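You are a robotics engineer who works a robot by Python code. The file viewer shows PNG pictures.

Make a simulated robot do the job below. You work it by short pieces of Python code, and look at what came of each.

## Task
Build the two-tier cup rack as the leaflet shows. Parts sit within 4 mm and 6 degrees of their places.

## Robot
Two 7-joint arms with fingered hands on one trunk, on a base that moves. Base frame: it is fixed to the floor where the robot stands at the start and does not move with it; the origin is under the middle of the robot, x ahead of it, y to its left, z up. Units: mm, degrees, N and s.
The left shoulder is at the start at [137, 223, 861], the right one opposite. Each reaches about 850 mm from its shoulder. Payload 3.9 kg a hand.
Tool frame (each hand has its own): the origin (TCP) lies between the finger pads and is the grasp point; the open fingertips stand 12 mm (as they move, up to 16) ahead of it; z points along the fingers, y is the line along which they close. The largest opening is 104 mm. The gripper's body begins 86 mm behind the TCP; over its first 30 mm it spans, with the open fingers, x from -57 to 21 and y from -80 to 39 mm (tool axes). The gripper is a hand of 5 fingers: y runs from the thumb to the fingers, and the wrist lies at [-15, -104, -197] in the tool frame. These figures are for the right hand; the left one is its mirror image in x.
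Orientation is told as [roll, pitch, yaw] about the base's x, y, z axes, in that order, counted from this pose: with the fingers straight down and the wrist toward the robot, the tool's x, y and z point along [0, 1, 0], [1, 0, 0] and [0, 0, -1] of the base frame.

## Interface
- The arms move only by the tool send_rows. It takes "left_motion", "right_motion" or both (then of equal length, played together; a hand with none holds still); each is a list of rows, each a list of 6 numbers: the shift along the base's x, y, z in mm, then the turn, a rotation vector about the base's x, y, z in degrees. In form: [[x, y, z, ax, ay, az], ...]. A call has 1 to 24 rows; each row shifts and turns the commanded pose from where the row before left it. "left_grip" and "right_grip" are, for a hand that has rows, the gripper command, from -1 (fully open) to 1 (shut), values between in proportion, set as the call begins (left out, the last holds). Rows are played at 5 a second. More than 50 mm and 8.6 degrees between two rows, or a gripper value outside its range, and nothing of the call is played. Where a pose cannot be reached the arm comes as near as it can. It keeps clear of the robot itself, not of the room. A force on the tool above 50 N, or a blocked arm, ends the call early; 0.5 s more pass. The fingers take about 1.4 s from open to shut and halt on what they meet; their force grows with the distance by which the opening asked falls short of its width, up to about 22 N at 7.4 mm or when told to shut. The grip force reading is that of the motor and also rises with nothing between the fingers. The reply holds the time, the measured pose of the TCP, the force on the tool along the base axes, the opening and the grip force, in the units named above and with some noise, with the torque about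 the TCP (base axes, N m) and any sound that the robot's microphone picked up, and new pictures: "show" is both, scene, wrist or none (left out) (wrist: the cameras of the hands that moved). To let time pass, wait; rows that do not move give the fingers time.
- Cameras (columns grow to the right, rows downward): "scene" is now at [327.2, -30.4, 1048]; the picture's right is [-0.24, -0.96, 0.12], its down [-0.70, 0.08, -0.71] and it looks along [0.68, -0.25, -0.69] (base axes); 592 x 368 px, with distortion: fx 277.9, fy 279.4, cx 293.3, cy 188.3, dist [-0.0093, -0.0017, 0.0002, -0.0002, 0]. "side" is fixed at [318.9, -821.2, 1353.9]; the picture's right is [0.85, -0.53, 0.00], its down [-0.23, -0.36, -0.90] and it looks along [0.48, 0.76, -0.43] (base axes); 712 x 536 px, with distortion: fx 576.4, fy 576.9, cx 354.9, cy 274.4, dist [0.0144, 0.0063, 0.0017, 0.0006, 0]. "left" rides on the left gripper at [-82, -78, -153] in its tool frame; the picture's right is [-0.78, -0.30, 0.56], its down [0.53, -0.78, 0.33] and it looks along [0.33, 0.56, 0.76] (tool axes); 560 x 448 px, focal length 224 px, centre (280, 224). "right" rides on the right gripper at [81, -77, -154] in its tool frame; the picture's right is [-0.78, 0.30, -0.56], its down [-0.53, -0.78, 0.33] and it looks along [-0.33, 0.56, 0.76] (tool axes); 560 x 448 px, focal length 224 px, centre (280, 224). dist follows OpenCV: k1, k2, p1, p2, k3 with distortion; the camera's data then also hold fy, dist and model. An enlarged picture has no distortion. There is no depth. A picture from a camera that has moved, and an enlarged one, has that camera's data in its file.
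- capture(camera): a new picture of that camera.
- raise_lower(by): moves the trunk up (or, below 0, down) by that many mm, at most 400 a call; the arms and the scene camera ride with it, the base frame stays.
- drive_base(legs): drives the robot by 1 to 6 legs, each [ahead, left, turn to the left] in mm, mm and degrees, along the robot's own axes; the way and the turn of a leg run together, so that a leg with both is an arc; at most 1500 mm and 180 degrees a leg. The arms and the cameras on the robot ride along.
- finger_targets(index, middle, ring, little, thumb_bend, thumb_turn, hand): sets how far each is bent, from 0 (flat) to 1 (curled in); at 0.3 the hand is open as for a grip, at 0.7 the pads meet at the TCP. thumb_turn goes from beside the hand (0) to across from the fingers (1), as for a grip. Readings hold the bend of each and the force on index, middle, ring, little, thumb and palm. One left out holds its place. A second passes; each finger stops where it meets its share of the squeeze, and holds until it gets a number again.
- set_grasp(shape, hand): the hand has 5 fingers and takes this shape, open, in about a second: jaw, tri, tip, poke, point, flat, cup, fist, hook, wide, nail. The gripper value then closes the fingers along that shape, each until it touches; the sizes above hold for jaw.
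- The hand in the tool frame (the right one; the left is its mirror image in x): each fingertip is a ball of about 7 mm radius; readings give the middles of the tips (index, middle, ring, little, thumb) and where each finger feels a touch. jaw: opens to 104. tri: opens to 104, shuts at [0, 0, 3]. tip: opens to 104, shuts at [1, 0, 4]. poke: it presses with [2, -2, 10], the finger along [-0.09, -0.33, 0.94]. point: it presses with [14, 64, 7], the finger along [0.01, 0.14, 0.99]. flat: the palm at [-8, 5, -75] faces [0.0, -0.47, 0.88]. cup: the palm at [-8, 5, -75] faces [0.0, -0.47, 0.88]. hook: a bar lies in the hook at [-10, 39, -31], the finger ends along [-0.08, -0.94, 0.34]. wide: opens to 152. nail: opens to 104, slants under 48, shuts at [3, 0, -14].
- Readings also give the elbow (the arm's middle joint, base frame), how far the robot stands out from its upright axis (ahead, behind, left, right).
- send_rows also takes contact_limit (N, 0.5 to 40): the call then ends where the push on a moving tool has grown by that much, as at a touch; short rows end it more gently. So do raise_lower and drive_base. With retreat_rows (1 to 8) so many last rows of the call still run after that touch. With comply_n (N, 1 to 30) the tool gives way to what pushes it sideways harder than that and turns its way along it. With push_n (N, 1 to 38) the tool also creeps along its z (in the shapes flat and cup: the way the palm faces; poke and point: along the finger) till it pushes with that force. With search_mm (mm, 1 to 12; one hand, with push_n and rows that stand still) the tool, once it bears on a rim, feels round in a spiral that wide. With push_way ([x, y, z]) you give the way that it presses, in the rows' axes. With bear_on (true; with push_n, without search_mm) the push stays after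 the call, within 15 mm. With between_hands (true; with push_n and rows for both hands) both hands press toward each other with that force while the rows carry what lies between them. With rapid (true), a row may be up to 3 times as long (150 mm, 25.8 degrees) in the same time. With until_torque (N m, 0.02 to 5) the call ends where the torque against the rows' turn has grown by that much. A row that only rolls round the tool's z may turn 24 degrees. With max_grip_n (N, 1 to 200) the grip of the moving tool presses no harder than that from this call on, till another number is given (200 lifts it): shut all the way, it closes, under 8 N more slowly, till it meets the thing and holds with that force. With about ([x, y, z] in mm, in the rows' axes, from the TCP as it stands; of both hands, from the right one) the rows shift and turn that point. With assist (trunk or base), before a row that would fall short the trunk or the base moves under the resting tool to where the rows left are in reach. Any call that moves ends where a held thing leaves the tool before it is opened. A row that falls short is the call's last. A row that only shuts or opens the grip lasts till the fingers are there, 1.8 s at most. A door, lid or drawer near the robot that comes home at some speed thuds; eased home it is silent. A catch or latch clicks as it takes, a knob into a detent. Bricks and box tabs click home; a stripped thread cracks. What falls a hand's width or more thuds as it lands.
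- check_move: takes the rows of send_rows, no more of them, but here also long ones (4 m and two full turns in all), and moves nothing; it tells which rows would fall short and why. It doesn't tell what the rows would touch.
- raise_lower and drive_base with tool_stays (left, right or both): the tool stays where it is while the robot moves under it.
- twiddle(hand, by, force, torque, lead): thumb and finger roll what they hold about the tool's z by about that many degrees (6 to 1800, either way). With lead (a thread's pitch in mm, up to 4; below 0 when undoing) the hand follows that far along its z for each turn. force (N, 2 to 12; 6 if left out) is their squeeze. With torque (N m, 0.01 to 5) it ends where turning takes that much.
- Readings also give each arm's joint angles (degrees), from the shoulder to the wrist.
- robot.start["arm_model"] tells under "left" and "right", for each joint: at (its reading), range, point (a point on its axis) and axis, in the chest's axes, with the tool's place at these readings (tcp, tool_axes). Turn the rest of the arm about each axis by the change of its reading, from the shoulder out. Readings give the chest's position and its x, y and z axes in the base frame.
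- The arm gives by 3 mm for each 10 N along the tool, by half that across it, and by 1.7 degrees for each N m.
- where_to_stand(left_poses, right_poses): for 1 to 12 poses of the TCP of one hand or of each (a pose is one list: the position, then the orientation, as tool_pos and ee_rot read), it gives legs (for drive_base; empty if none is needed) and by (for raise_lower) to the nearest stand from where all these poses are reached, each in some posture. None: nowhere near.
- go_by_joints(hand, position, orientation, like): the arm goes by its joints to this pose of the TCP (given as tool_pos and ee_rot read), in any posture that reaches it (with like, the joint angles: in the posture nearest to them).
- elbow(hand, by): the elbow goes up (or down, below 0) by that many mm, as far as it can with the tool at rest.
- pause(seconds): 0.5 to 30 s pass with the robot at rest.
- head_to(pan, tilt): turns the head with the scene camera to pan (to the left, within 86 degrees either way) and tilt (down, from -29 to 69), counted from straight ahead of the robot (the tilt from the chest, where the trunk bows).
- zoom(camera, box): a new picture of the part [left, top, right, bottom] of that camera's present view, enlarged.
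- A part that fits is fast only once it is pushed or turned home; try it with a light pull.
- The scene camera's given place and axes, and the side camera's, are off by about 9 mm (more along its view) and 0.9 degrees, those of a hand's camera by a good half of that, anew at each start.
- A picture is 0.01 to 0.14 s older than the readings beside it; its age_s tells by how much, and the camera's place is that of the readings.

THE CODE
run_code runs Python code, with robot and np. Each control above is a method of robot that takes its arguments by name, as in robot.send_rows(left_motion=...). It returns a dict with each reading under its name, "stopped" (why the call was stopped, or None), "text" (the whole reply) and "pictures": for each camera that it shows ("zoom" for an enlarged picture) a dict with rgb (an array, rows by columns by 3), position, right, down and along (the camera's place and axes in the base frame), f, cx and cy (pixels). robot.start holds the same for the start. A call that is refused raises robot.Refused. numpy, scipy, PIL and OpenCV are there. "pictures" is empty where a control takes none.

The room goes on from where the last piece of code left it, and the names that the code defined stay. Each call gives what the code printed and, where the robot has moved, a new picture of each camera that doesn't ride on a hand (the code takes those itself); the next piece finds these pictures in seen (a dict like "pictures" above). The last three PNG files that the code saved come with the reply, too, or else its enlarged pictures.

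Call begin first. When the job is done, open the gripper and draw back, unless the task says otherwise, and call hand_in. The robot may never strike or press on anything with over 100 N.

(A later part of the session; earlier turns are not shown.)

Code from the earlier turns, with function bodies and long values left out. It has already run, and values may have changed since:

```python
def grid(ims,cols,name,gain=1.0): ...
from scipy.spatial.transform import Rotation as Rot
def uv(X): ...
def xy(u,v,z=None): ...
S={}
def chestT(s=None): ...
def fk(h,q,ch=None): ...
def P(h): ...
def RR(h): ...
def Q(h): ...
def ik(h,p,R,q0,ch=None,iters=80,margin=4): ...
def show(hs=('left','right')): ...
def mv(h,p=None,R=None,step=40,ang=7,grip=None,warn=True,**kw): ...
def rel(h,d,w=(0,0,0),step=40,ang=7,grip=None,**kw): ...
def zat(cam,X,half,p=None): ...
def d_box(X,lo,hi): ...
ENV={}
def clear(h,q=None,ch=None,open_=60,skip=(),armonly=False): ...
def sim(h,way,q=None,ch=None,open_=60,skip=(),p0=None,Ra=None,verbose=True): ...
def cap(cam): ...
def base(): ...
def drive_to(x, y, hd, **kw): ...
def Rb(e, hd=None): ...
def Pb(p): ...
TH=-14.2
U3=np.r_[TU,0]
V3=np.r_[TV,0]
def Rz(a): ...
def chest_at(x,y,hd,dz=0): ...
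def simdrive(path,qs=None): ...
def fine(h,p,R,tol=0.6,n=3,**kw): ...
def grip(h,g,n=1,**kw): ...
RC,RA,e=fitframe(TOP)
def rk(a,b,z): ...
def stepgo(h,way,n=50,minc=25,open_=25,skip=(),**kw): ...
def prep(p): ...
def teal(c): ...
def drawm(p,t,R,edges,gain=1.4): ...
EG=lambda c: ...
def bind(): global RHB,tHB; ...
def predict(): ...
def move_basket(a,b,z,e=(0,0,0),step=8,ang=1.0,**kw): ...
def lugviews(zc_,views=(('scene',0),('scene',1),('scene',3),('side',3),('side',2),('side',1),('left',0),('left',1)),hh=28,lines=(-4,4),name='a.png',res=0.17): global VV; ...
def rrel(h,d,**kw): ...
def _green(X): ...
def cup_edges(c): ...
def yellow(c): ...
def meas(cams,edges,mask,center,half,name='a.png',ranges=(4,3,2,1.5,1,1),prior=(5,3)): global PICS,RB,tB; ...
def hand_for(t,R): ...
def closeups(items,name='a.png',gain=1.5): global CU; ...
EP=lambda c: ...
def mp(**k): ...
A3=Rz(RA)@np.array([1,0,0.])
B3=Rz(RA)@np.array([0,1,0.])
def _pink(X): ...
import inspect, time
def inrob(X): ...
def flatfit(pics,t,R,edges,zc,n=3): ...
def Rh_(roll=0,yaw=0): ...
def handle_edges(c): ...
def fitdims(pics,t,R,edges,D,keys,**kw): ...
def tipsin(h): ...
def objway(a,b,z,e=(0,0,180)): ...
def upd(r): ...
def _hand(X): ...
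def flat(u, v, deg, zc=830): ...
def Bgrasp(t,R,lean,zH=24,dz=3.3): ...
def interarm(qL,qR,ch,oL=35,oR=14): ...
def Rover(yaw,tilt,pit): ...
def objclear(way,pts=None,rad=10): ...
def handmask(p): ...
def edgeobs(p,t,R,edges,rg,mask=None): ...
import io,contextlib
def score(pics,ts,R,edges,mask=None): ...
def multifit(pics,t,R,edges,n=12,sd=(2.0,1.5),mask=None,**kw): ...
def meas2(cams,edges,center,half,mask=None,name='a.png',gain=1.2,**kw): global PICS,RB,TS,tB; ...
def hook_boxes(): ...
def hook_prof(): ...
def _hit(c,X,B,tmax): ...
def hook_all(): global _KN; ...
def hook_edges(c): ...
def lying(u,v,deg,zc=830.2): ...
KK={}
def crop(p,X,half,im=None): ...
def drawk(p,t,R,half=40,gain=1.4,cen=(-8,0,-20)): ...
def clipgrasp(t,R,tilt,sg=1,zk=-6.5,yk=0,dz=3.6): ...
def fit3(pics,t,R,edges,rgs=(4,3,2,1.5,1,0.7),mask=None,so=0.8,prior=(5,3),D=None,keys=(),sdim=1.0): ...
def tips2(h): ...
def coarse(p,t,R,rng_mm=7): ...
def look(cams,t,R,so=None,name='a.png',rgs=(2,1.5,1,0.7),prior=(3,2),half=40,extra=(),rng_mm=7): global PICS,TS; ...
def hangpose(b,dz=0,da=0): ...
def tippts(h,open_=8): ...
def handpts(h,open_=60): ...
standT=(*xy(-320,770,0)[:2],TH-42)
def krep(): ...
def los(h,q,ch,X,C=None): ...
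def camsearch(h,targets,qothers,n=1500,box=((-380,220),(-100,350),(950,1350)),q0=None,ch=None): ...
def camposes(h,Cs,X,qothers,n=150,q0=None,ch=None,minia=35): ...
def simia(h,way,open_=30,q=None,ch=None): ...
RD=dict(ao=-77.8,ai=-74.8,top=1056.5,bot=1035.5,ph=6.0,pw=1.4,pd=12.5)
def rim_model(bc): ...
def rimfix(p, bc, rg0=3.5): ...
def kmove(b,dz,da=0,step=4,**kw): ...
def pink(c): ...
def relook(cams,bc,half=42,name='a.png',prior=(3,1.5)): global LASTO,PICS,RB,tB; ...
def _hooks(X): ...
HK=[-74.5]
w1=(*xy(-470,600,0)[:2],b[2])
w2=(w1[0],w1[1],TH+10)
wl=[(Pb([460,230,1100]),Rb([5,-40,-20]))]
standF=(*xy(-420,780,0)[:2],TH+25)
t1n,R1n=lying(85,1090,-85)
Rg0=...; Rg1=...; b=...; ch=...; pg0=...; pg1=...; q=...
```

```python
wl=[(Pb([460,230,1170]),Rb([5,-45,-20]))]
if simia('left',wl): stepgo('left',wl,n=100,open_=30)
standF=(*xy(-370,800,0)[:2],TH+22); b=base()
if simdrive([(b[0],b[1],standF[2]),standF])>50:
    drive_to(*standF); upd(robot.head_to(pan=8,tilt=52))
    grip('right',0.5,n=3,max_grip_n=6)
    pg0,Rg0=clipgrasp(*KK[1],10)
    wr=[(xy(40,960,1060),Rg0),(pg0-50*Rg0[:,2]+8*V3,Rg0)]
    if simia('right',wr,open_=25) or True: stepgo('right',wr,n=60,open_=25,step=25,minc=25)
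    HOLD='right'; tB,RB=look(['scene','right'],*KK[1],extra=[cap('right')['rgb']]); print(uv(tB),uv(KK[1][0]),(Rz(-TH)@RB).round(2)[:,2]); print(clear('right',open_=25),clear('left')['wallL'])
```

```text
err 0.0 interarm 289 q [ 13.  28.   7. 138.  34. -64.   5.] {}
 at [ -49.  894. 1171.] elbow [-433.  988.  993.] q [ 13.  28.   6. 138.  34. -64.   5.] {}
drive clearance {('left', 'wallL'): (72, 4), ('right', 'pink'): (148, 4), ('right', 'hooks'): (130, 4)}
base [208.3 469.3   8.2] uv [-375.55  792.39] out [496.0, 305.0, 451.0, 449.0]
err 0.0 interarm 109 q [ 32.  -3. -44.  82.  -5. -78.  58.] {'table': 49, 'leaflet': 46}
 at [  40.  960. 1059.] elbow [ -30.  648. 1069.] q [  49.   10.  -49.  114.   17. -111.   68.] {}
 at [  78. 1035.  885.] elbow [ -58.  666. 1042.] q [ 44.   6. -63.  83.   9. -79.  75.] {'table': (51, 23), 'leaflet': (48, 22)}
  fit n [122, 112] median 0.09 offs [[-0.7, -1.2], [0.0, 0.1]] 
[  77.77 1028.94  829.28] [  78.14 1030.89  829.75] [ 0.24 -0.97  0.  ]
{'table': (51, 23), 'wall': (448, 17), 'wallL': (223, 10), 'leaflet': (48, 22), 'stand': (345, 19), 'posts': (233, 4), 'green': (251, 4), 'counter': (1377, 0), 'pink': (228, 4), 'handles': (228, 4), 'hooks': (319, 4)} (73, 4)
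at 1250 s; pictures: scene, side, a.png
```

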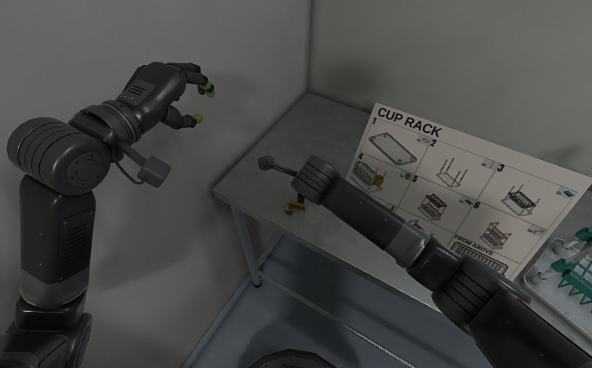

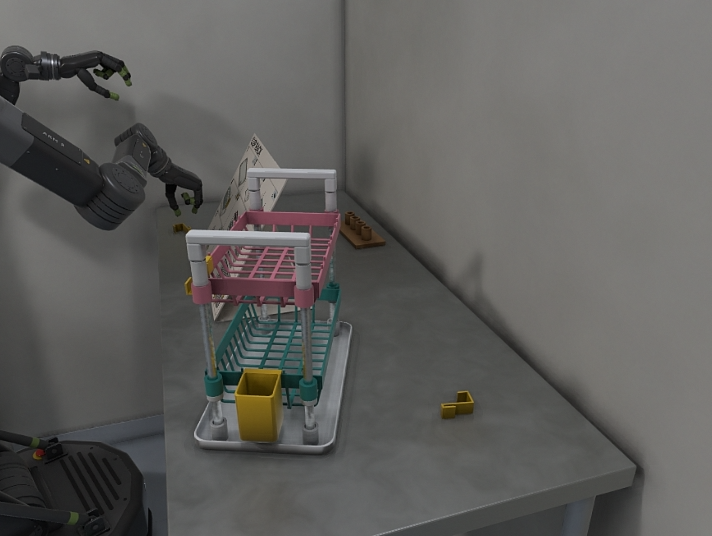

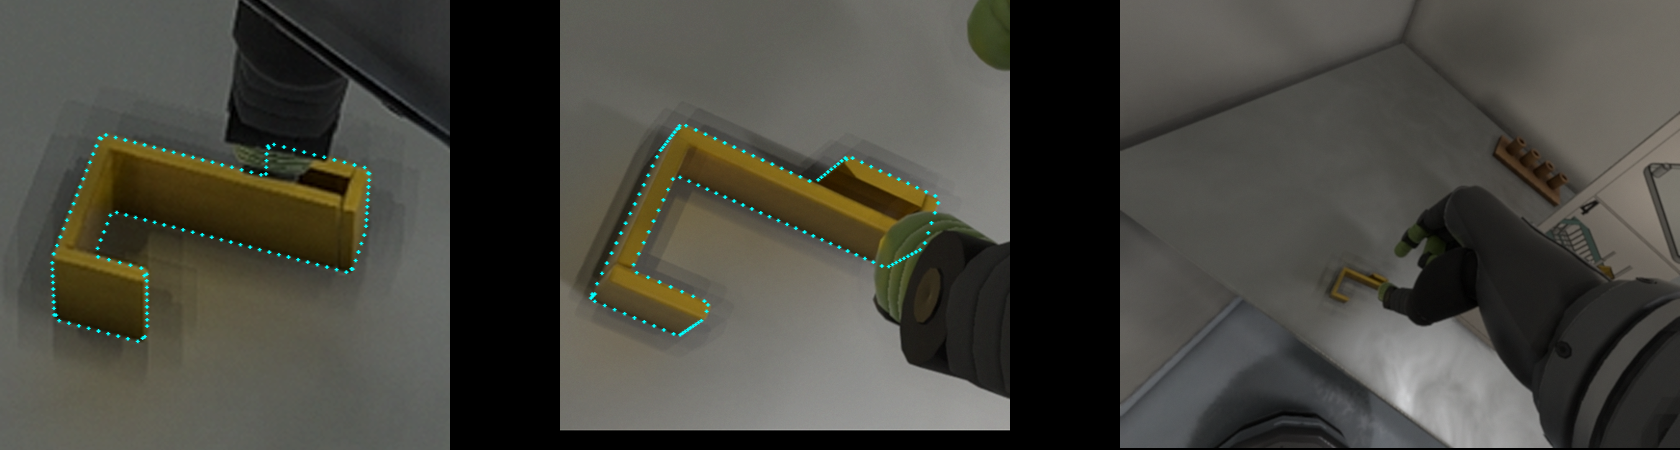

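```python
def pickclip(tilt,sg=1,cams=('scene','right'),zk=-6.5,lying_=True,lift=None):
    global tB,RB
    h=HOLD
    def target():
        t=tB.copy()
        if lying_: t[2]=829.9
        return clipgrasp(t,RB,tilt,sg,zk=zk,yk=0.5 if lying_ else 0)
    pg,Rg=target(); mv(h,pg-14*Rg[:,2],Rg,step=5,contact_limit=2.5,warn=False); fine(h,pg-14*Rg[:,2],Rg)
    tB,RB=look(cams,tB,RB,name=None,prior=(3,1)); pg,Rg=target()
    r=mv(h,pg,Rg,step=2,contact_limit=2,warn=False); upd(robot.pause(seconds=0.6))
    for k in range(2):
        tB,RB=look(cams,tB,RB,name=None,prior=(3,1)); pg,Rg=target(); e=pg-P(h); print('  residual',e.round(1),tips2(h).tolist())
        if np.linalg.norm(e)<1.5: break
        rel(h,e,step=1.5,contact_limit=2); upd(robot.pause(seconds=0.6))
    grip(h,0.7,n=3,max_grip_n=6); grip(h,1,n=1,max_grip_n=6); grip(h,1,n=5,max_grip_n=9); show([h])
    tB,RB=look(cams,tB,RB,prior=(3,2)); bind(); print(tips2(h).tolist())
pickclip(10)
```

```text
fit n [71, 133] median 0.11 offs [[-1.4, 1.9], [0.1, -0.1]] 
  fit n [63, 132] median 0.13 offs [[-0.6, 0.8], [0.0, -0.0]] 
  residual [-1.8  2.  -1. ] [[22.2, 1.1, -4.3], [-19.1, 3.4, -3.5]]
  fit n [41, 120] median 0.08 offs [[0.4, 1.4], [0.0, -0.1]] 
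  residual [ 2.7 -1.4 -0.3] [[17.6, 0.3, -7.6], [-23.6, 2.6, -6.9]]
right [708.6 594.7 834.2] [9.7, -0.2, -0.4] F [-0.1, 0.0, -0.1] M [-0.02, 0.02, -0.01] w 2.5 gf 8.9 ff [9.8, 0.1, 0.0, 0.0, 9.8, 0.0] q [41.6, 5.1, -64.9, 76.0, 6.6, -70.6, 75.6]
  fit n [60, 90] median 0.25 offs [[-1.2, 0.6], [0.1, 0.0]] 
[[9.9, 0.4, -11.7], [-8.9, 2.8, -10.1]]
at 1264 s; pictures: scene, side, a.png
```

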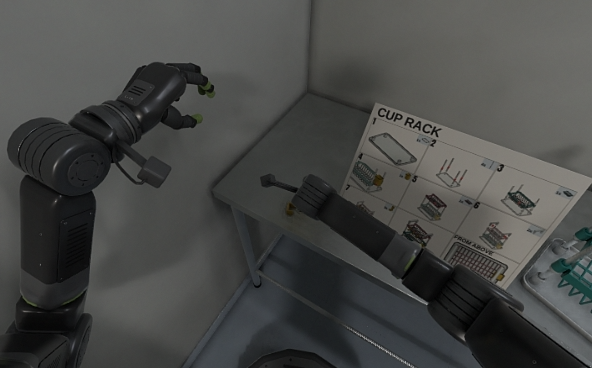

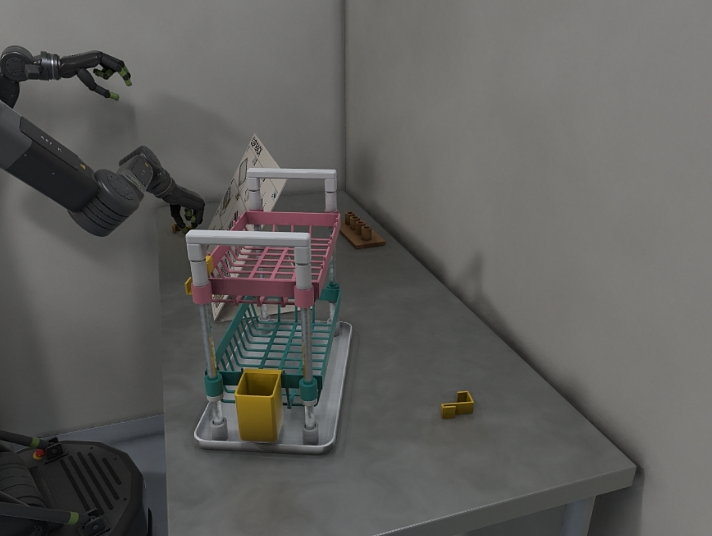

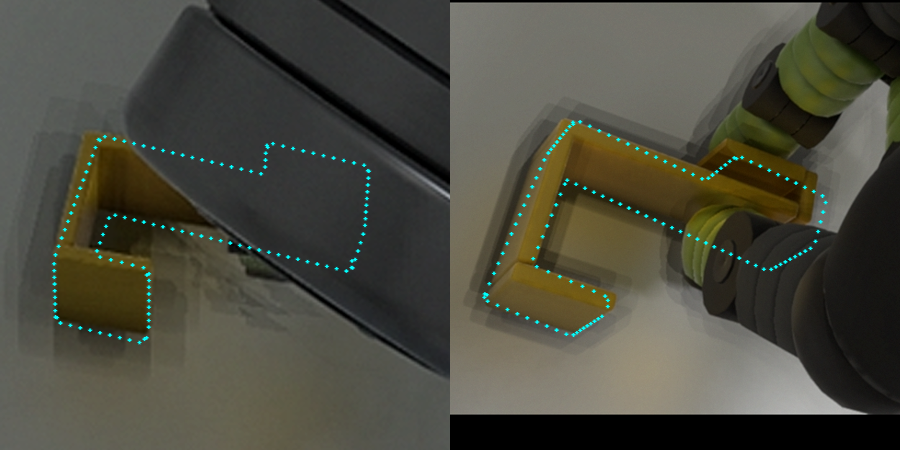

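```python
def look(cams,t,R,so=None,name='a.png',rgs=(2,1.5,1,0.7),prior=(3,2),half=40,extra=(),rng_mm=7,wide=0):
    global PICS,TS
    PICS=[zat(c,t+R@[-8,0,-20],half*1.15) for c in cams]
    so=[0.3 if c==HOLD else 1.5 for c in cams] if so is None else so
    starts=[np.zeros(3)]+([s*wide*np.eye(3)[k] for k in range(3) for s in(-1,1)] if wide else []); out=[]
    for w in starts:
        R0=R@Rot.from_rotvec(np.radians(w)).as_matrix(); c=np.array([-8,0,-20.]); t0=t+R@c-R0@c
        with contextlib.redirect_stdout(io.StringIO()):
            t1,R1,ts=fit3(PICS,t0,R0,hook_edges,rgs=rgs,mask=yellow,so=so,prior=(prior[0],max(prior[1],wide)),o0=[coarse(p,t0,R0,rng_mm) for p in PICS])
        out.append((score(PICS,ts,R1,hook_edges,yellow),t1,R1,ts))
    s,t1,R1,TS=max(out,key=lambda o:o[0]); print('  score',int(s),'moved',(t1-t).round(1),Rot.from_matrix(R.T@R1).as_rotvec(degrees=True).round(1))
    if name: grid([drawk(p,x,R1,half) for p,x in zip(PICS,TS)]+list(extra),min(4,len(PICS)+len(extra)),name)
    return t1,R1
tB,RB=look(['right'],tB,RB,wide=6,name=None); bind(); print(tips2('right').tolist(),uv(tB),(Rz(-TH)@RB).round(2))
rel('right',[0,0,7],step=2); rel('right',8*U3+62*V3,w=[0,0,-4],step=10)
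r=rel('right',[0,0,-10],step=1.2,contact_limit=1.8); upd(robot.pause(seconds=0.6)); show(['right'])
tB,RB=look(['scene','right'],*predict(),wide=4); print(uv(tB),(Rz(-TH)@RB).round(2))
```

```text
score 94 moved [3.5 2.4 0.1] [ 0.3  5.8 -1. ]
[[7.3, 0.4, -8.7], [-11.6, 2.4, -8.9]] [  82.08 1030.52  829.07] [[ 0.94  0.03  0.35]
 [ 0.35  0.01 -0.94]
 [-0.03  1.   -0.  ]]
STOPPED: stopped in row 9 (right hand): the force on the tool changed by as much as was asked; the commanded pose now lies on the row's line, as far along as the tool got
right [731.8 651.3 832.9] [9.6, -0.3, -4.2] F [0.2, -0.2, 1.1] M [-0.03, 0.02, 0.03] w 2.7 gf 8.7 ff [9.5, 0.0, 0.0, 0.1, 9.5, 0.0] q [57.2, -4.7, -85.6, 56.7, 20.5, -64.3, 91.8]
  score 79 moved [-1.6 -1.2  0.4] [-5.9 -4.6  0.3]
[  88.98 1089.34  828.23] [[ 0.98 -0.    0.21]
 [ 0.21  0.11 -0.97]
 [-0.02  0.99  0.1 ]]
at 1270 s; pictures: scene, side, a.png
```

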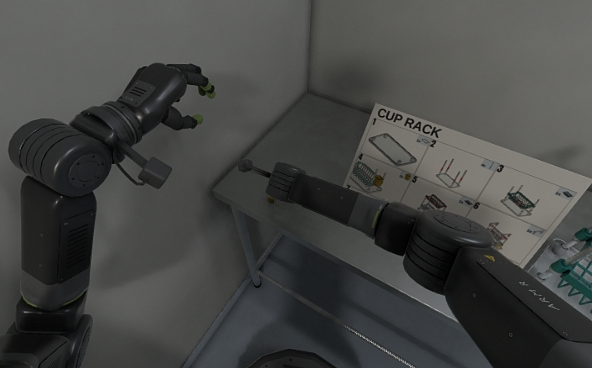

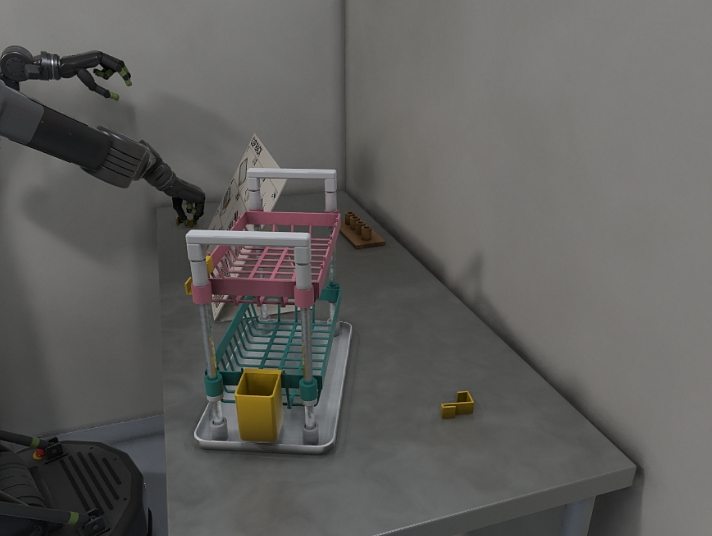

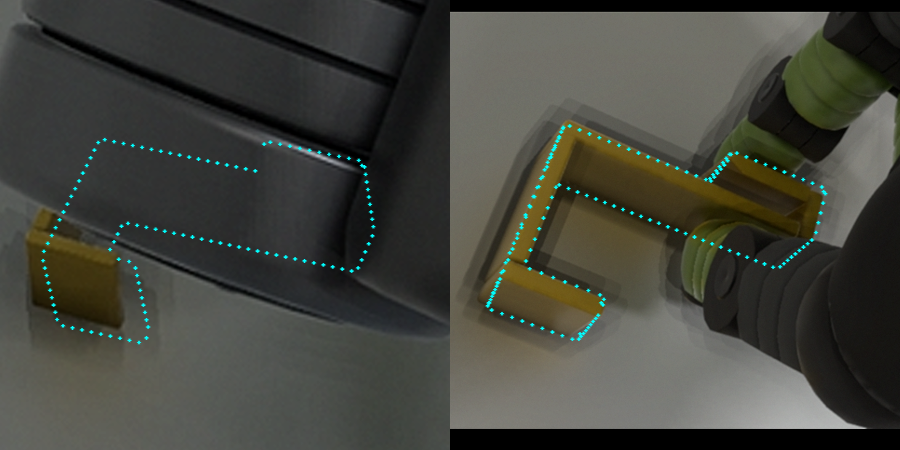

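```python
grip('right',0.5,n=5); rel('right',[0,0,30],step=5)
t1n,R1n=lying(89.5,1090,-74)
pg1,Rg1=clipgrasp(t1n,R1n,45)
wr=[(pg1-30*Rg1[:,2]+[0,0,20],Rg1)]
sim('right',wr+[(pg1,Rg1)],open_=25,skip=('table',)); stepgo('right',wr,n=40,open_=25,minc=18,step=15,ang=5)
tB,RB=look(['scene','right'],t1n,R1n,wide=4,extra=[cap('right')['rgb']]); print(uv(tB),(Rz(-TH)@RB).round(2))
pg1,Rg1=clipgrasp(tB,RB,45); sim('right',[(pg1,Rg1)],open_=25,skip=('table',))
```

```text
sim right err 0.0 q [ 45.  11. -75.  66.  13. -26. 101.] {'leaflet': (24, 15)}
 at [  95. 1074.  874.] elbow [ -33.  609. 1063.] q [ 48.  17. -76.  77.  18. -32. 100.] {'table': (45, 23), 'leaflet': (26, 15)}
  score 182 moved [-1.8  2.1 -2.2] [ 0.1 -4.1  0. ]
[  87.22 1091.59  828.01] [[ 0.98 -0.    0.21]
 [ 0.21 -0.   -0.98]
 [ 0.    1.   -0.  ]]
sim right err 0.0 q [ 42.  10. -71.  67.   6. -30. 105.] {'leaflet': (28, 15)}
at 1277 s; pictures: scene, side, a.png
```

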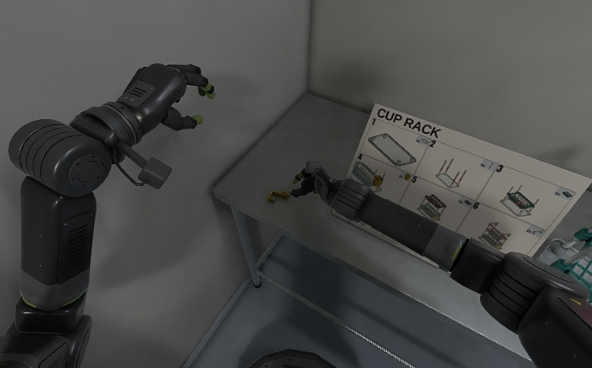

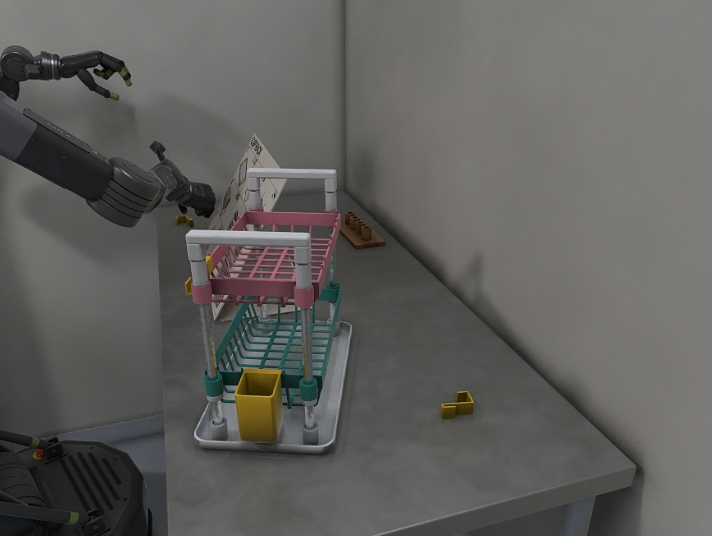

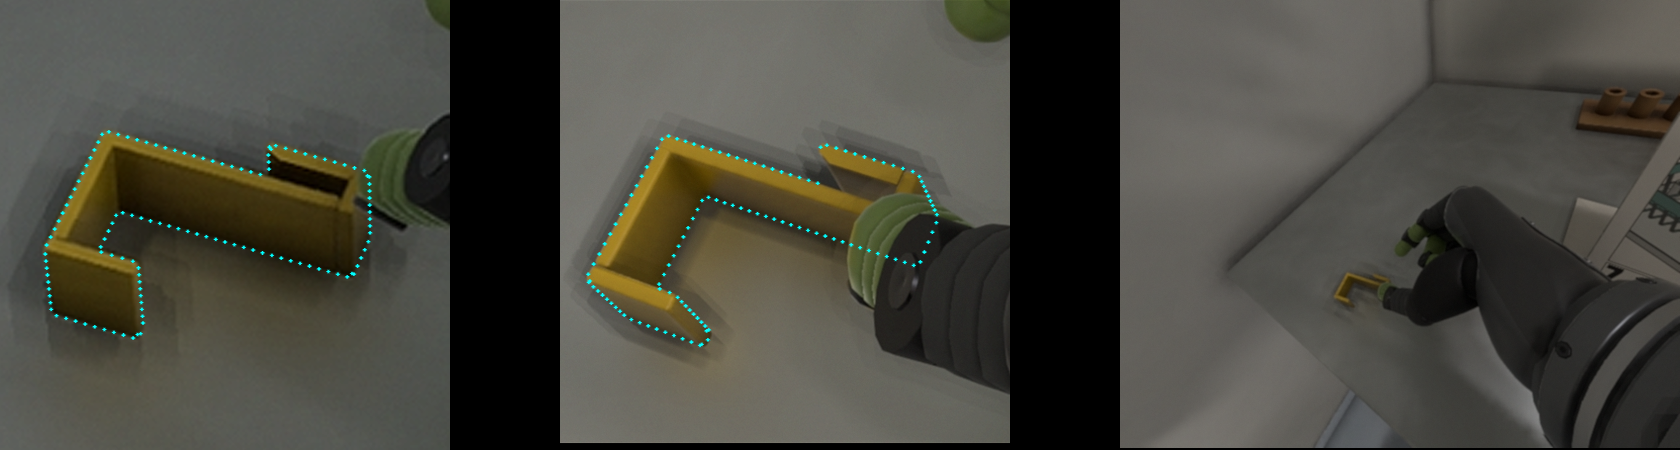

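```python
src=inspect.getsource(pickclip).replace("rel(h,e,step","rel(h,0.65*e,step").replace("tB,RB=look(cams,tB,RB,prior=(3,2)); bind()","tB,RB=look(cams,tB,RB,prior=(3,2),wide=4); bind()"); exec(src); PICKSRC=src
pickclip(45)
rel('right',np.array([0,0,15.])+3*V3,step=4); upd(robot.pause(seconds=0.8))
tB,RB=look(['scene','right'],*predict(),wide=3); bind(); print(tips2('right').tolist(),Rot.from_matrix(clipgrasp(tB,RB,45)[1].T@RR('right')).as_rotvec(degrees=True)); show(['right'])
```

```text
score 203 moved [-0.1  0.9  1.3] [-0.  -0.1  0. ]
  score 189 moved [-0.   0.4  0.9] [-0.   0.  -0.1]
  residual [ 0.   1.9 -1.2] [[21.6, 0.1, -4.8], [-20.7, 1.2, -4.7]]
  score 188 moved [ 1.4 -1.  -0.8] [-0.2 -0.1  0.1]
  residual [ 2.2 -1.7 -0.4] [[19.2, 0.1, -8.3], [-23.1, 1.3, -8.1]]
right [733.1 649.2 832.5] [44.9, 0.0, -2.6] F [-0.1, -0.3, -0.4] M [0.04, -0.02, -0.03] w 5.1 gf 9.3 ff [8.1, 0.0, 0.0, 0.0, 8.1, 0.1] q [42.1, 9.7, -71.8, 68.0, 5.4, -31.3, 106.0]
  score 173 moved [ 2.  -0.   0.3] [-0.1  4.   0.2]
[[10.6, 0.4, -4.7], [-9.8, 0.9, -5.6]]
  score 174 moved [ 1.7  0.  -0.7] [-0.4  0.2  0.6]
[[8.9, 1.0, -4.6], [-11.4, 1.8, -5.6]] [-2.46  0.58  3.71]
right [732.6 651.5 847.6] [44.9, 0.0, -2.7] F [-0.4, 0.2, -0.1] M [-0.02, 0.03, -0.01] w 5.1 gf 9.1 ff [8.1, 0.0, 0.1, 0.0, 8.0, 0.1] q [43.0, 10.2, -71.6, 70.4, 6.9, -33.5, 105.2]
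at 1293 s; pictures: scene, side, a.png
```

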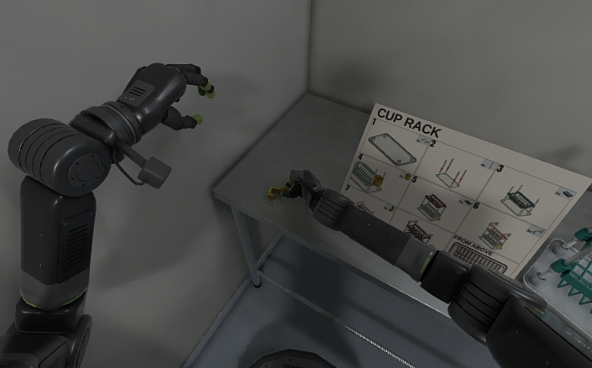

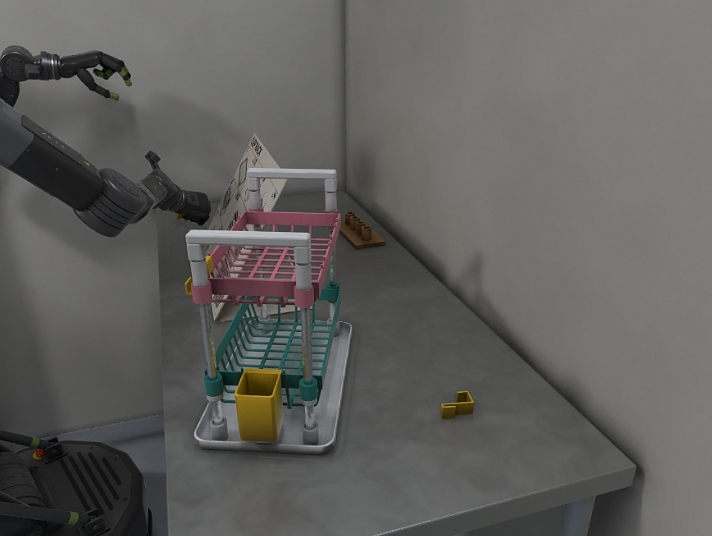

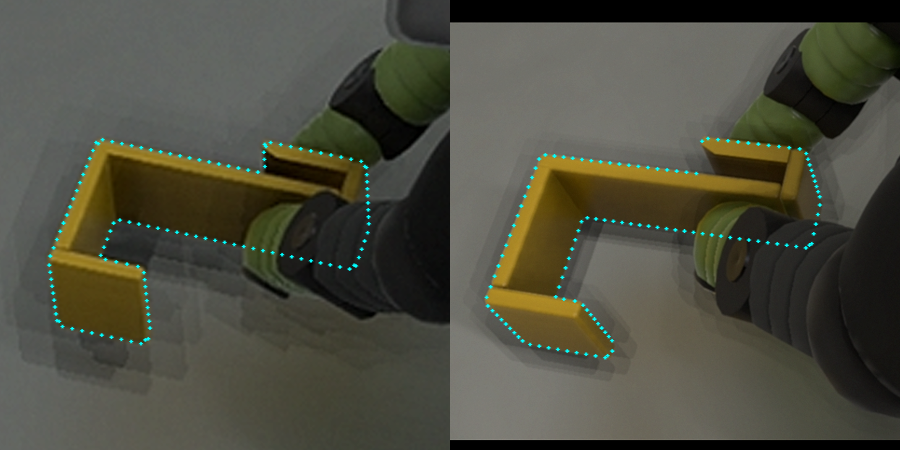

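```python
wr=[(P('right')+[0,0,60]-40*U3,RR('right')),(xy(-20,950,1080),Rb([25,-25,0])),(Pb([470,-180,1190]),Rb([0,-30,10]))]
if simia('right',wr,open_=8) or True: ok=stepgo('right',wr,n=60,open_=8,step=20,ang=5,minc=22)
b=base(); w1=(*xy(-430,740,0)[:2],b[2]); w2=(w1[0],w1[1],standT[2])
print(simdrive([w1,w2,standT]))
```

```text
err 0.0 interarm 106 q [ 72.  61. -61. 135.  34. -71.  64.] {'table': 22, 'leaflet': 43, 'handles': 99}
 at [  50. 1098.  908.] elbow [ -51.  628. 1044.] q [ 43.  13. -71.  87.   7. -48. 106.] {'table': (77, 27), 'leaflet': (79, 17)}
 at [ -19.  950. 1080.] elbow [  -3.  539. 1101.] q [ 53.  31. -75. 138.   1. -86.  92.] {}
 at [ 130.  807. 1187.] elbow [ -18.  401. 1226.] q [ 71.  60. -61. 135.  33. -72.  64.] {}
drive clearance {('left', 'table'): (100, 4), ('left', 'wallL'): (75, 4), ('left', 'leaflet'): (92, 27), ('left', 'handles'): (126, 23), ('right', 'leaflet'): (143, 23), ('right', 'pink'): (149, 4), ('right', 'handles'): (142, 23), ('right', 'hooks'): (138, 4)}
75
at 1304 s; pictures: scene, side
```

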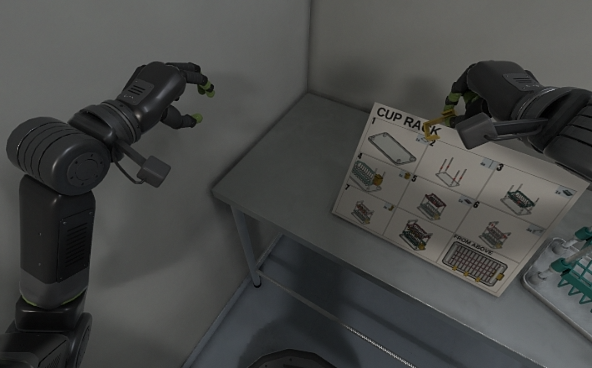

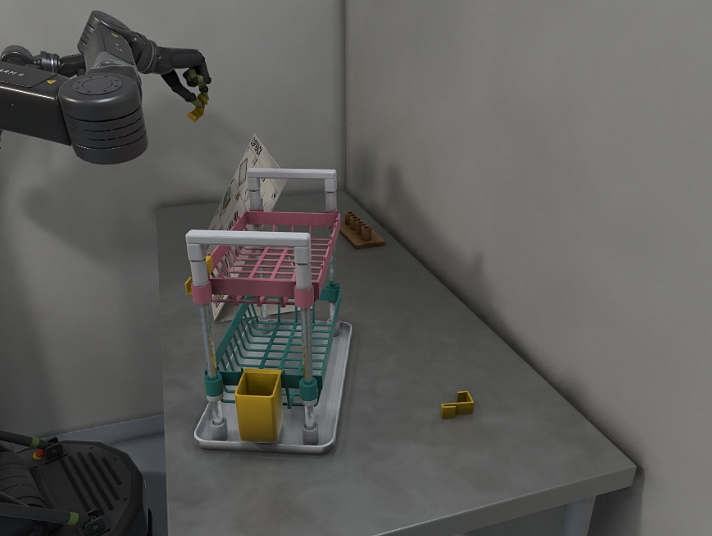

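```python
upd(robot.head_to(pan=5,tilt=42))
drive_to(*w1); drive_to(standT[0],standT[1],TH-40)
tB,RB=look(['right'],*predict(),name=None); bind(); show(['right'])
b_=0.5
wayH=[hangpose(b_,90,-60),hangpose(b_,50,-15)]
q,e,w=sim('right',wayH+[hangpose(b_,0)],open_=8); print(uv(fk('right',q)[2][3]),interarm(Q('left'),q,None),'los',los('right',q,chestT(),rk(-78,b_,1050)))
qs=[ik('right',*hangpose(b_,dz),q)[0] for dz in(30,0)]
res=camposes('left',[rk(-290,40,990),rk(-290,80,990),rk(-300,60,1010),rk(-310,100,1000)],rk(-77,b_,1060),qs,n=300,q0=np.array([40,0,-60,48,0,40,67.]))
```

```text
base [145.1 431.7   7.9] uv [-427.6   740.43] out [494.0, 307.0, 450.0, 571.0]
base [253.1 432.  -54.9] uv [-322.97  767.21] out [497.0, 306.0, 452.0, 568.0]
  score 96 moved [-0.3  0.   0.5] [ 0.1 -0.8  0.5]
right [ 380.8  -58.4 1186.7] [-0.2, -30.1, -44.3] F [0.3, -0.1, 0.2] M [0.01, -0.03, 0.0] w 5.6 gf 8.9 ff [8.7, 0.2, 0.0, 0.0, 8.7, 0.0] q [71.5, 60.5, -60.7, 134.7, 33.6, -71.9, 63.5]
sim right err 0.0 q [ 81.   4. -91.  73.  24. -92.  40.] {'leaflet': (102, 10), 'posts': (58, 14), 'pink': (-13, 23), 'handles': (42, 13), 'hooks': (59, 23)}
[-213.94  382.74 1221.5 ] (102, (np.int64(23), np.int64(9))) los -30
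[-290.   40.  990.] (25, 25, 44, array([ 48.,  11., -75.,  94., -42., -40.,   8.])) tcp [-155.  -59. 1080.] [  87.  -13. -106.]
[-290.   80.  990.] (53, 74, 53, array([ 36.,  10., -60.,  66.,  -2.,  17.,  64.])) tcp [-186.  -71.  939.] [-44. -49. -41.]
[-300.   60. 1010.] (36, 36, 79, array([  76.,   -6., -114.,   88.,  -27.,  -87.,  -23.])) tcp [-197.  -59. 1117.] [129.  27. -74.]
[-310.  100. 1000.] (64, 64, 66, array([ 40.,  20., -70.,  80.,  -4.,   1.,  69.])) tcp [-203.  -37.  922.] [-29. -42. -51.]
at 1311 s; pictures: scene, side, 2638_zoom.png
```

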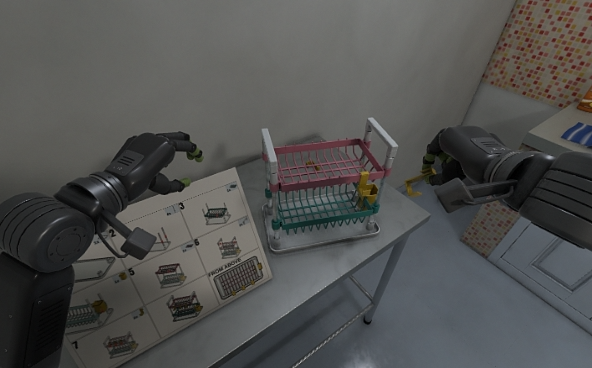

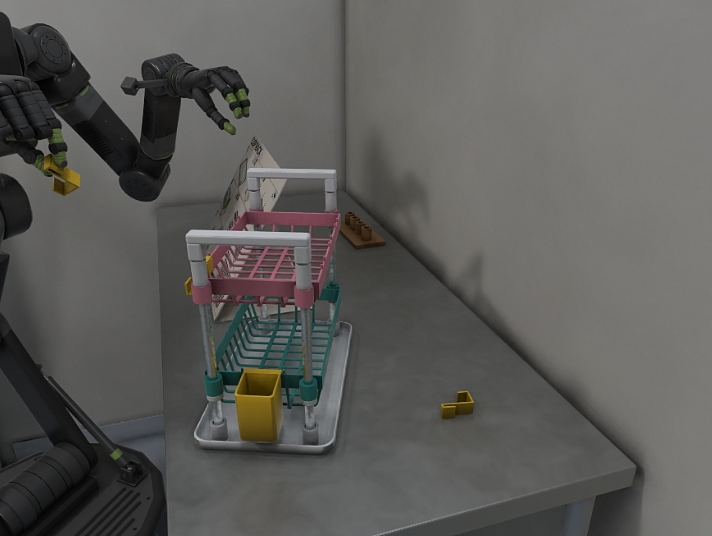

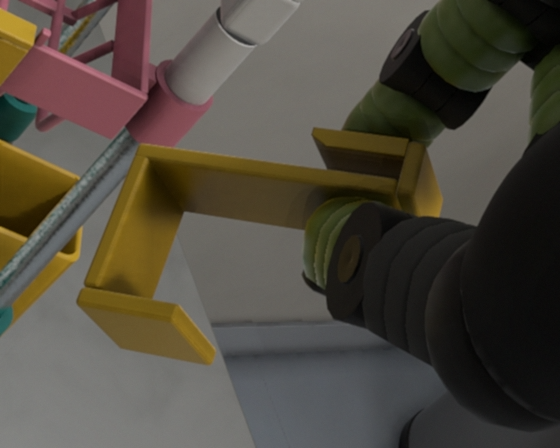

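```python
pV,RV=res[3][4],res[3][5]
wayV=[(rk(-270,220,1100),Rb([-20,-40,-35],RA)),(rk(-250,80,960),RV),(pV,RV)]
if simia('left',wayV):
    stepgo('left',wayV,n=60,open_=30,minc=30,step=25)
    if simia('right',wayH,open_=8):
        stepgo('right',wayH,n=60,open_=8,step=20,ang=5,minc=15)
        RD.update(ph=6.0); FIXO={}
        relook(['left','right'],b_,half=50)
```

```text
err 0.123 interarm 207 q [ 39.  19. -69.  80. -26.   2.  91.] {'table': 75, 'leaflet': 65, 'green': 66, 'pink': 81, 'hooks': 84}
at 1311 s; pictures: none, as the robot has not moved
```

```python
for w0 in [(rk(-230,180,1090),Rb([-20,-35,-35],RA)),(rk(-220,160,1060),Rb([-25,-35,-40],RA)),(rk(-240,120,1060),Rb([-25,-40,-40],RA))]:
    wayV=[w0,(rk(-225,40,950),RV),(pV,RV)]
    if simia('left',wayV): break
else: wayV=None
if wayV:
    stepgo('left',wayV,n=60,open_=30,minc=30,step=25)
    if simia('right',wayH,open_=8):
        stepgo('right',wayH,n=60,open_=8,step=20,ang=5,minc=15)
        RD.update(ph=6.0); FIXO={}
        relook(['left','right'],b_,half=50)
```

```text
err 0.001 interarm 203 q [ 21.   5. -35.  80.  79. -26. -42.] {'table': 75, 'leaflet': 77, 'green': 66, 'pink': 81, 'handles': 99, 'hooks': 84}
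 at [  41.  569. 1090.] elbow [-78. 963. 959.] q [  6.  15.  -8. 140.  32. -66.  12.] {'table': (86, 4)}
 at [ -9. 437. 949.] elbow [-53. 933. 967.] q [ 13.  16. -31.  99.  74. -30. -31.] {'table': (83, 4), 'leaflet': (84, 9)}
 at [-21. 359. 922.] elbow [-45. 864. 976.] q [ 22.   8. -39.  81.  81. -22. -40.] {'table': (76, 27), 'leaflet': (78, 9), 'green': (69, 26), 'pink': (82, 17), 'hooks': (85, 26)}
err 0.0 interarm 102 q [ 86.   5. -88.  79.  28. -97.  38.] {'posts': 85, 'pink': 36, 'handles': 64, 'hooks': 70}
 at [  57.  374. 1145.] elbow [-237.  351. 1265.] q [  89.   10.  -85.   92.   31. -107.   39.] {}
 at [  94.  356. 1101.] elbow [-222.  369. 1245.] q [ 86.   6. -88.  80.  28. -98.  39.] {'posts': (84, 16), 'pink': (37, 23), 'handles': (63, 16), 'hooks': (71, 23)}
   left rim offset [-1.5  0.1] score 59 of 88
   right rim offset [-0.1 -1. ] score 62 of 74
  fit n [72, 98] median 0.07 offs [[0.0, -0.1], [-0.0, -0.1]] 
hook: da,b,dz [-18.2   0.2  49.4] rot [-0.   1.1  1. ]
at 1327 s; pictures: scene, side, a.png
```

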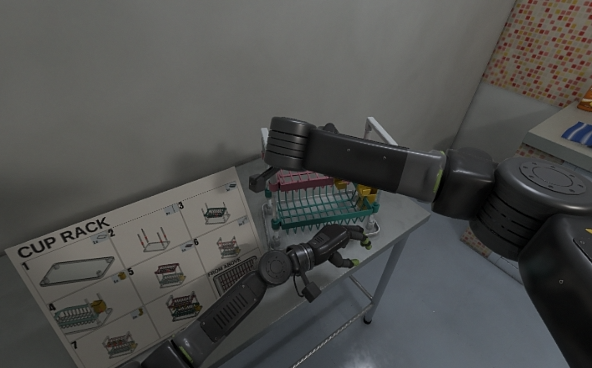

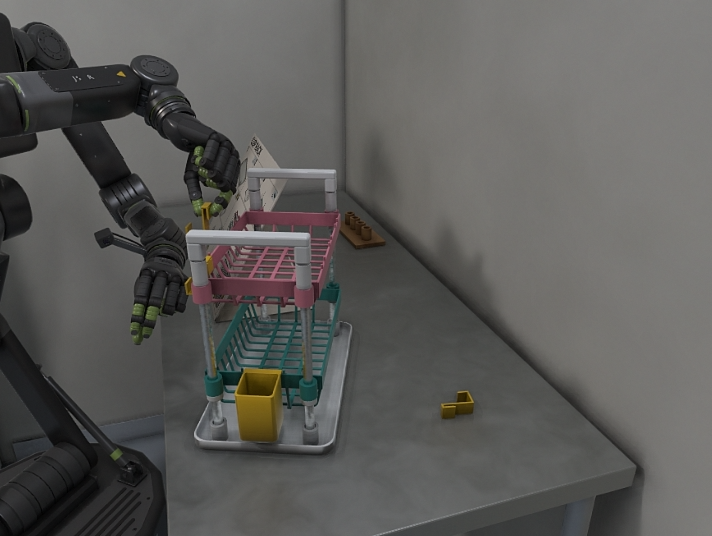

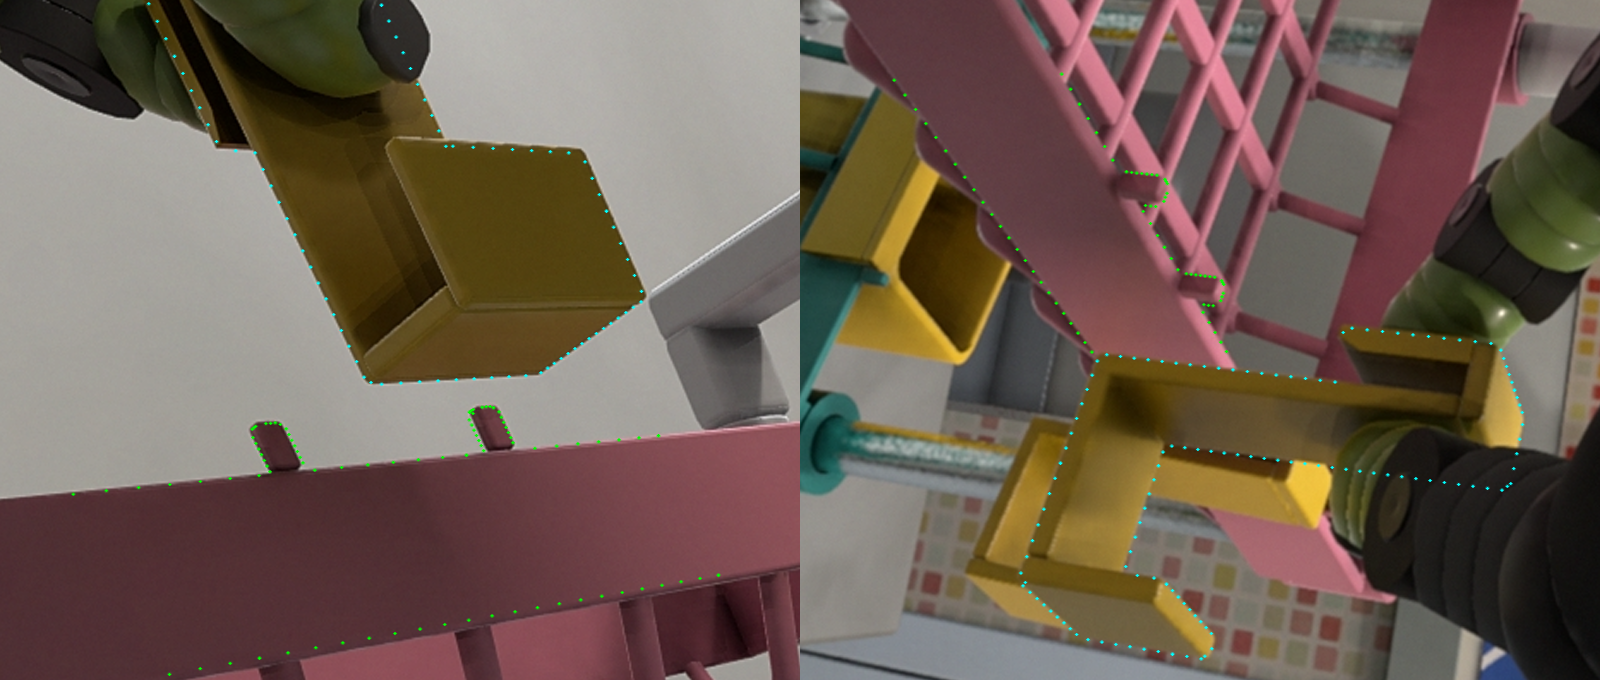

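```python
FIXO={'left':LASTO['left'].copy()}
kmove(b_,38,-8); kmove(b_,28,-4); relook(['left','right'],b_,name=None)
kmove(b_,23,-1.2,step=1.5,contact_limit=2); relook(['left','right'],b_,name=None)
kmove(b_,19,-0.2,step=1.5,contact_limit=2); show(['right'])
relook(['left','right'],b_)
```

```text
right rim offset [-1.1  0.3] score 32 of 77
  fit n [79, 100] median 0.08 offs [[-0.0, 0.1], [0.0, 0.0]] 
hook: da,b,dz [-2.8  0.1 26.2] rot [ 0.5 -0.7 -0.5]
   right rim offset [-1.4  1.3] score 34 of 78
  fit n [72, 104] median 0.08 offs [[0.0, 0.0], [0.0, 0.0]] 
hook: da,b,dz [-1.4  0.6 23.5] rot [-0.1 -0.2 -0.2]
right [ 573.8  -78.1 1072.6] [-44.4, -3.3, -38.1] F [-0.6, -0.1, -0.4] M [0.03, 0.01, -0.02] w 5.1 gf 9.6 ff [8.0, 0.1, 0.1, 0.1, 8.1, 0.1] q [83.1, 3.3, -89.3, 73.8, 25.8, -93.6, 38.7]
   right rim offset [-1.6  0.7] score 35 of 78
  fit n [69, 98] median 0.08 offs [[0.0, 0.1], [0.1, 0.0]] 
hook: da,b,dz [ 1.   2.  19.6] rot [0.  0.8 0.3]
at 1335 s; pictures: scene, side, a.png
```

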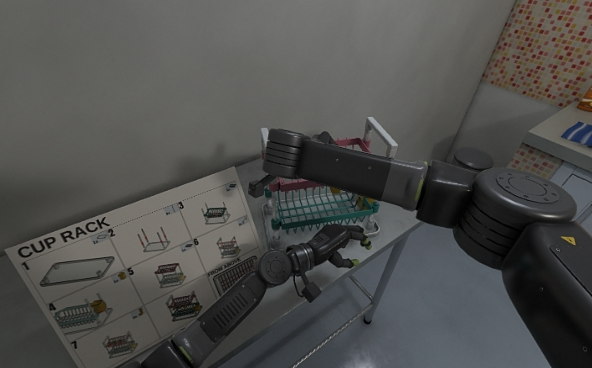

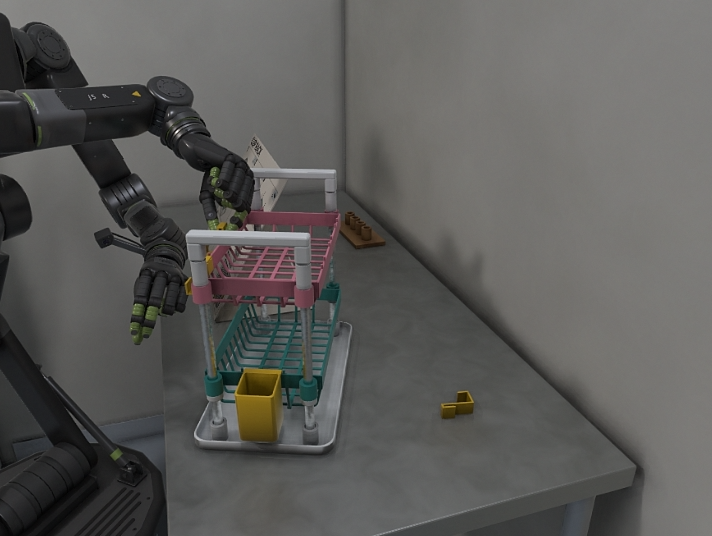

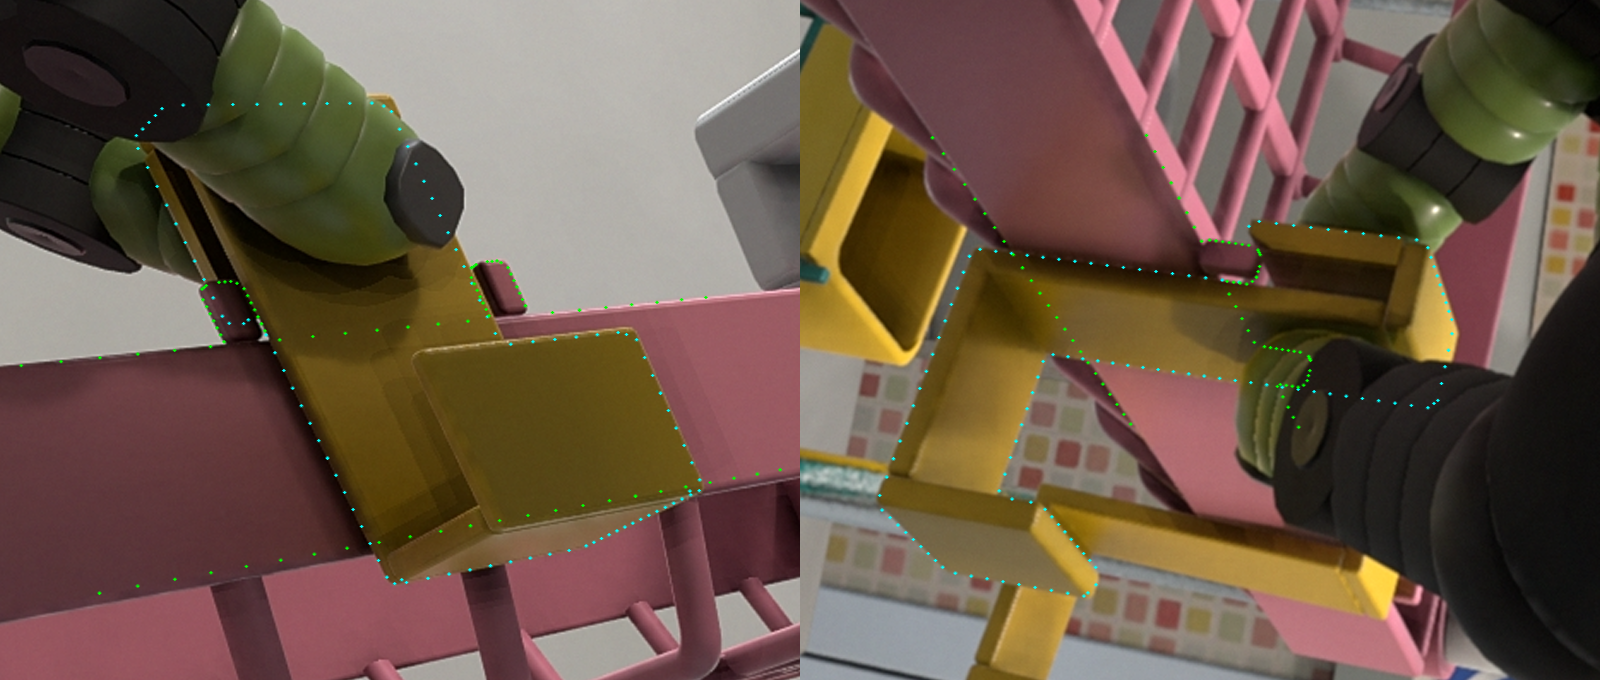

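```python
r=rel('right',np.array([0,0,-1.0])-0.5*A3-1.1*B3,step=1.5,contact_limit=2)
r=rel('right',[0,0,-7],step=1.5,contact_limit=2); upd(robot.pause(seconds=0.8)); show(['right'])
relook(['left','right'],b_)
```

```text
right [ 572.2  -79.4 1063. ] [-44.4, -3.3, -38.1] F [-0.8, 0.8, 0.0] M [0.02, 0.02, 0.02] w 5.1 gf 8.8 ff [7.9, 0.1, 0.0, 0.1, 8.0, 0.0] q [82.3, 3.5, -89.7, 73.7, 25.1, -93.2, 39.1]
   right rim offset [-1.3  1.7] score 28 of 77
  fit n [66, 93] median 0.1 offs [[0.0, 0.0], [0.0, 0.0]] 
hook: da,b,dz [ 0.4  0.4 11.5] rot [0.1 0.7 0.2]
at 1338 s; pictures: scene, side, a.png
```

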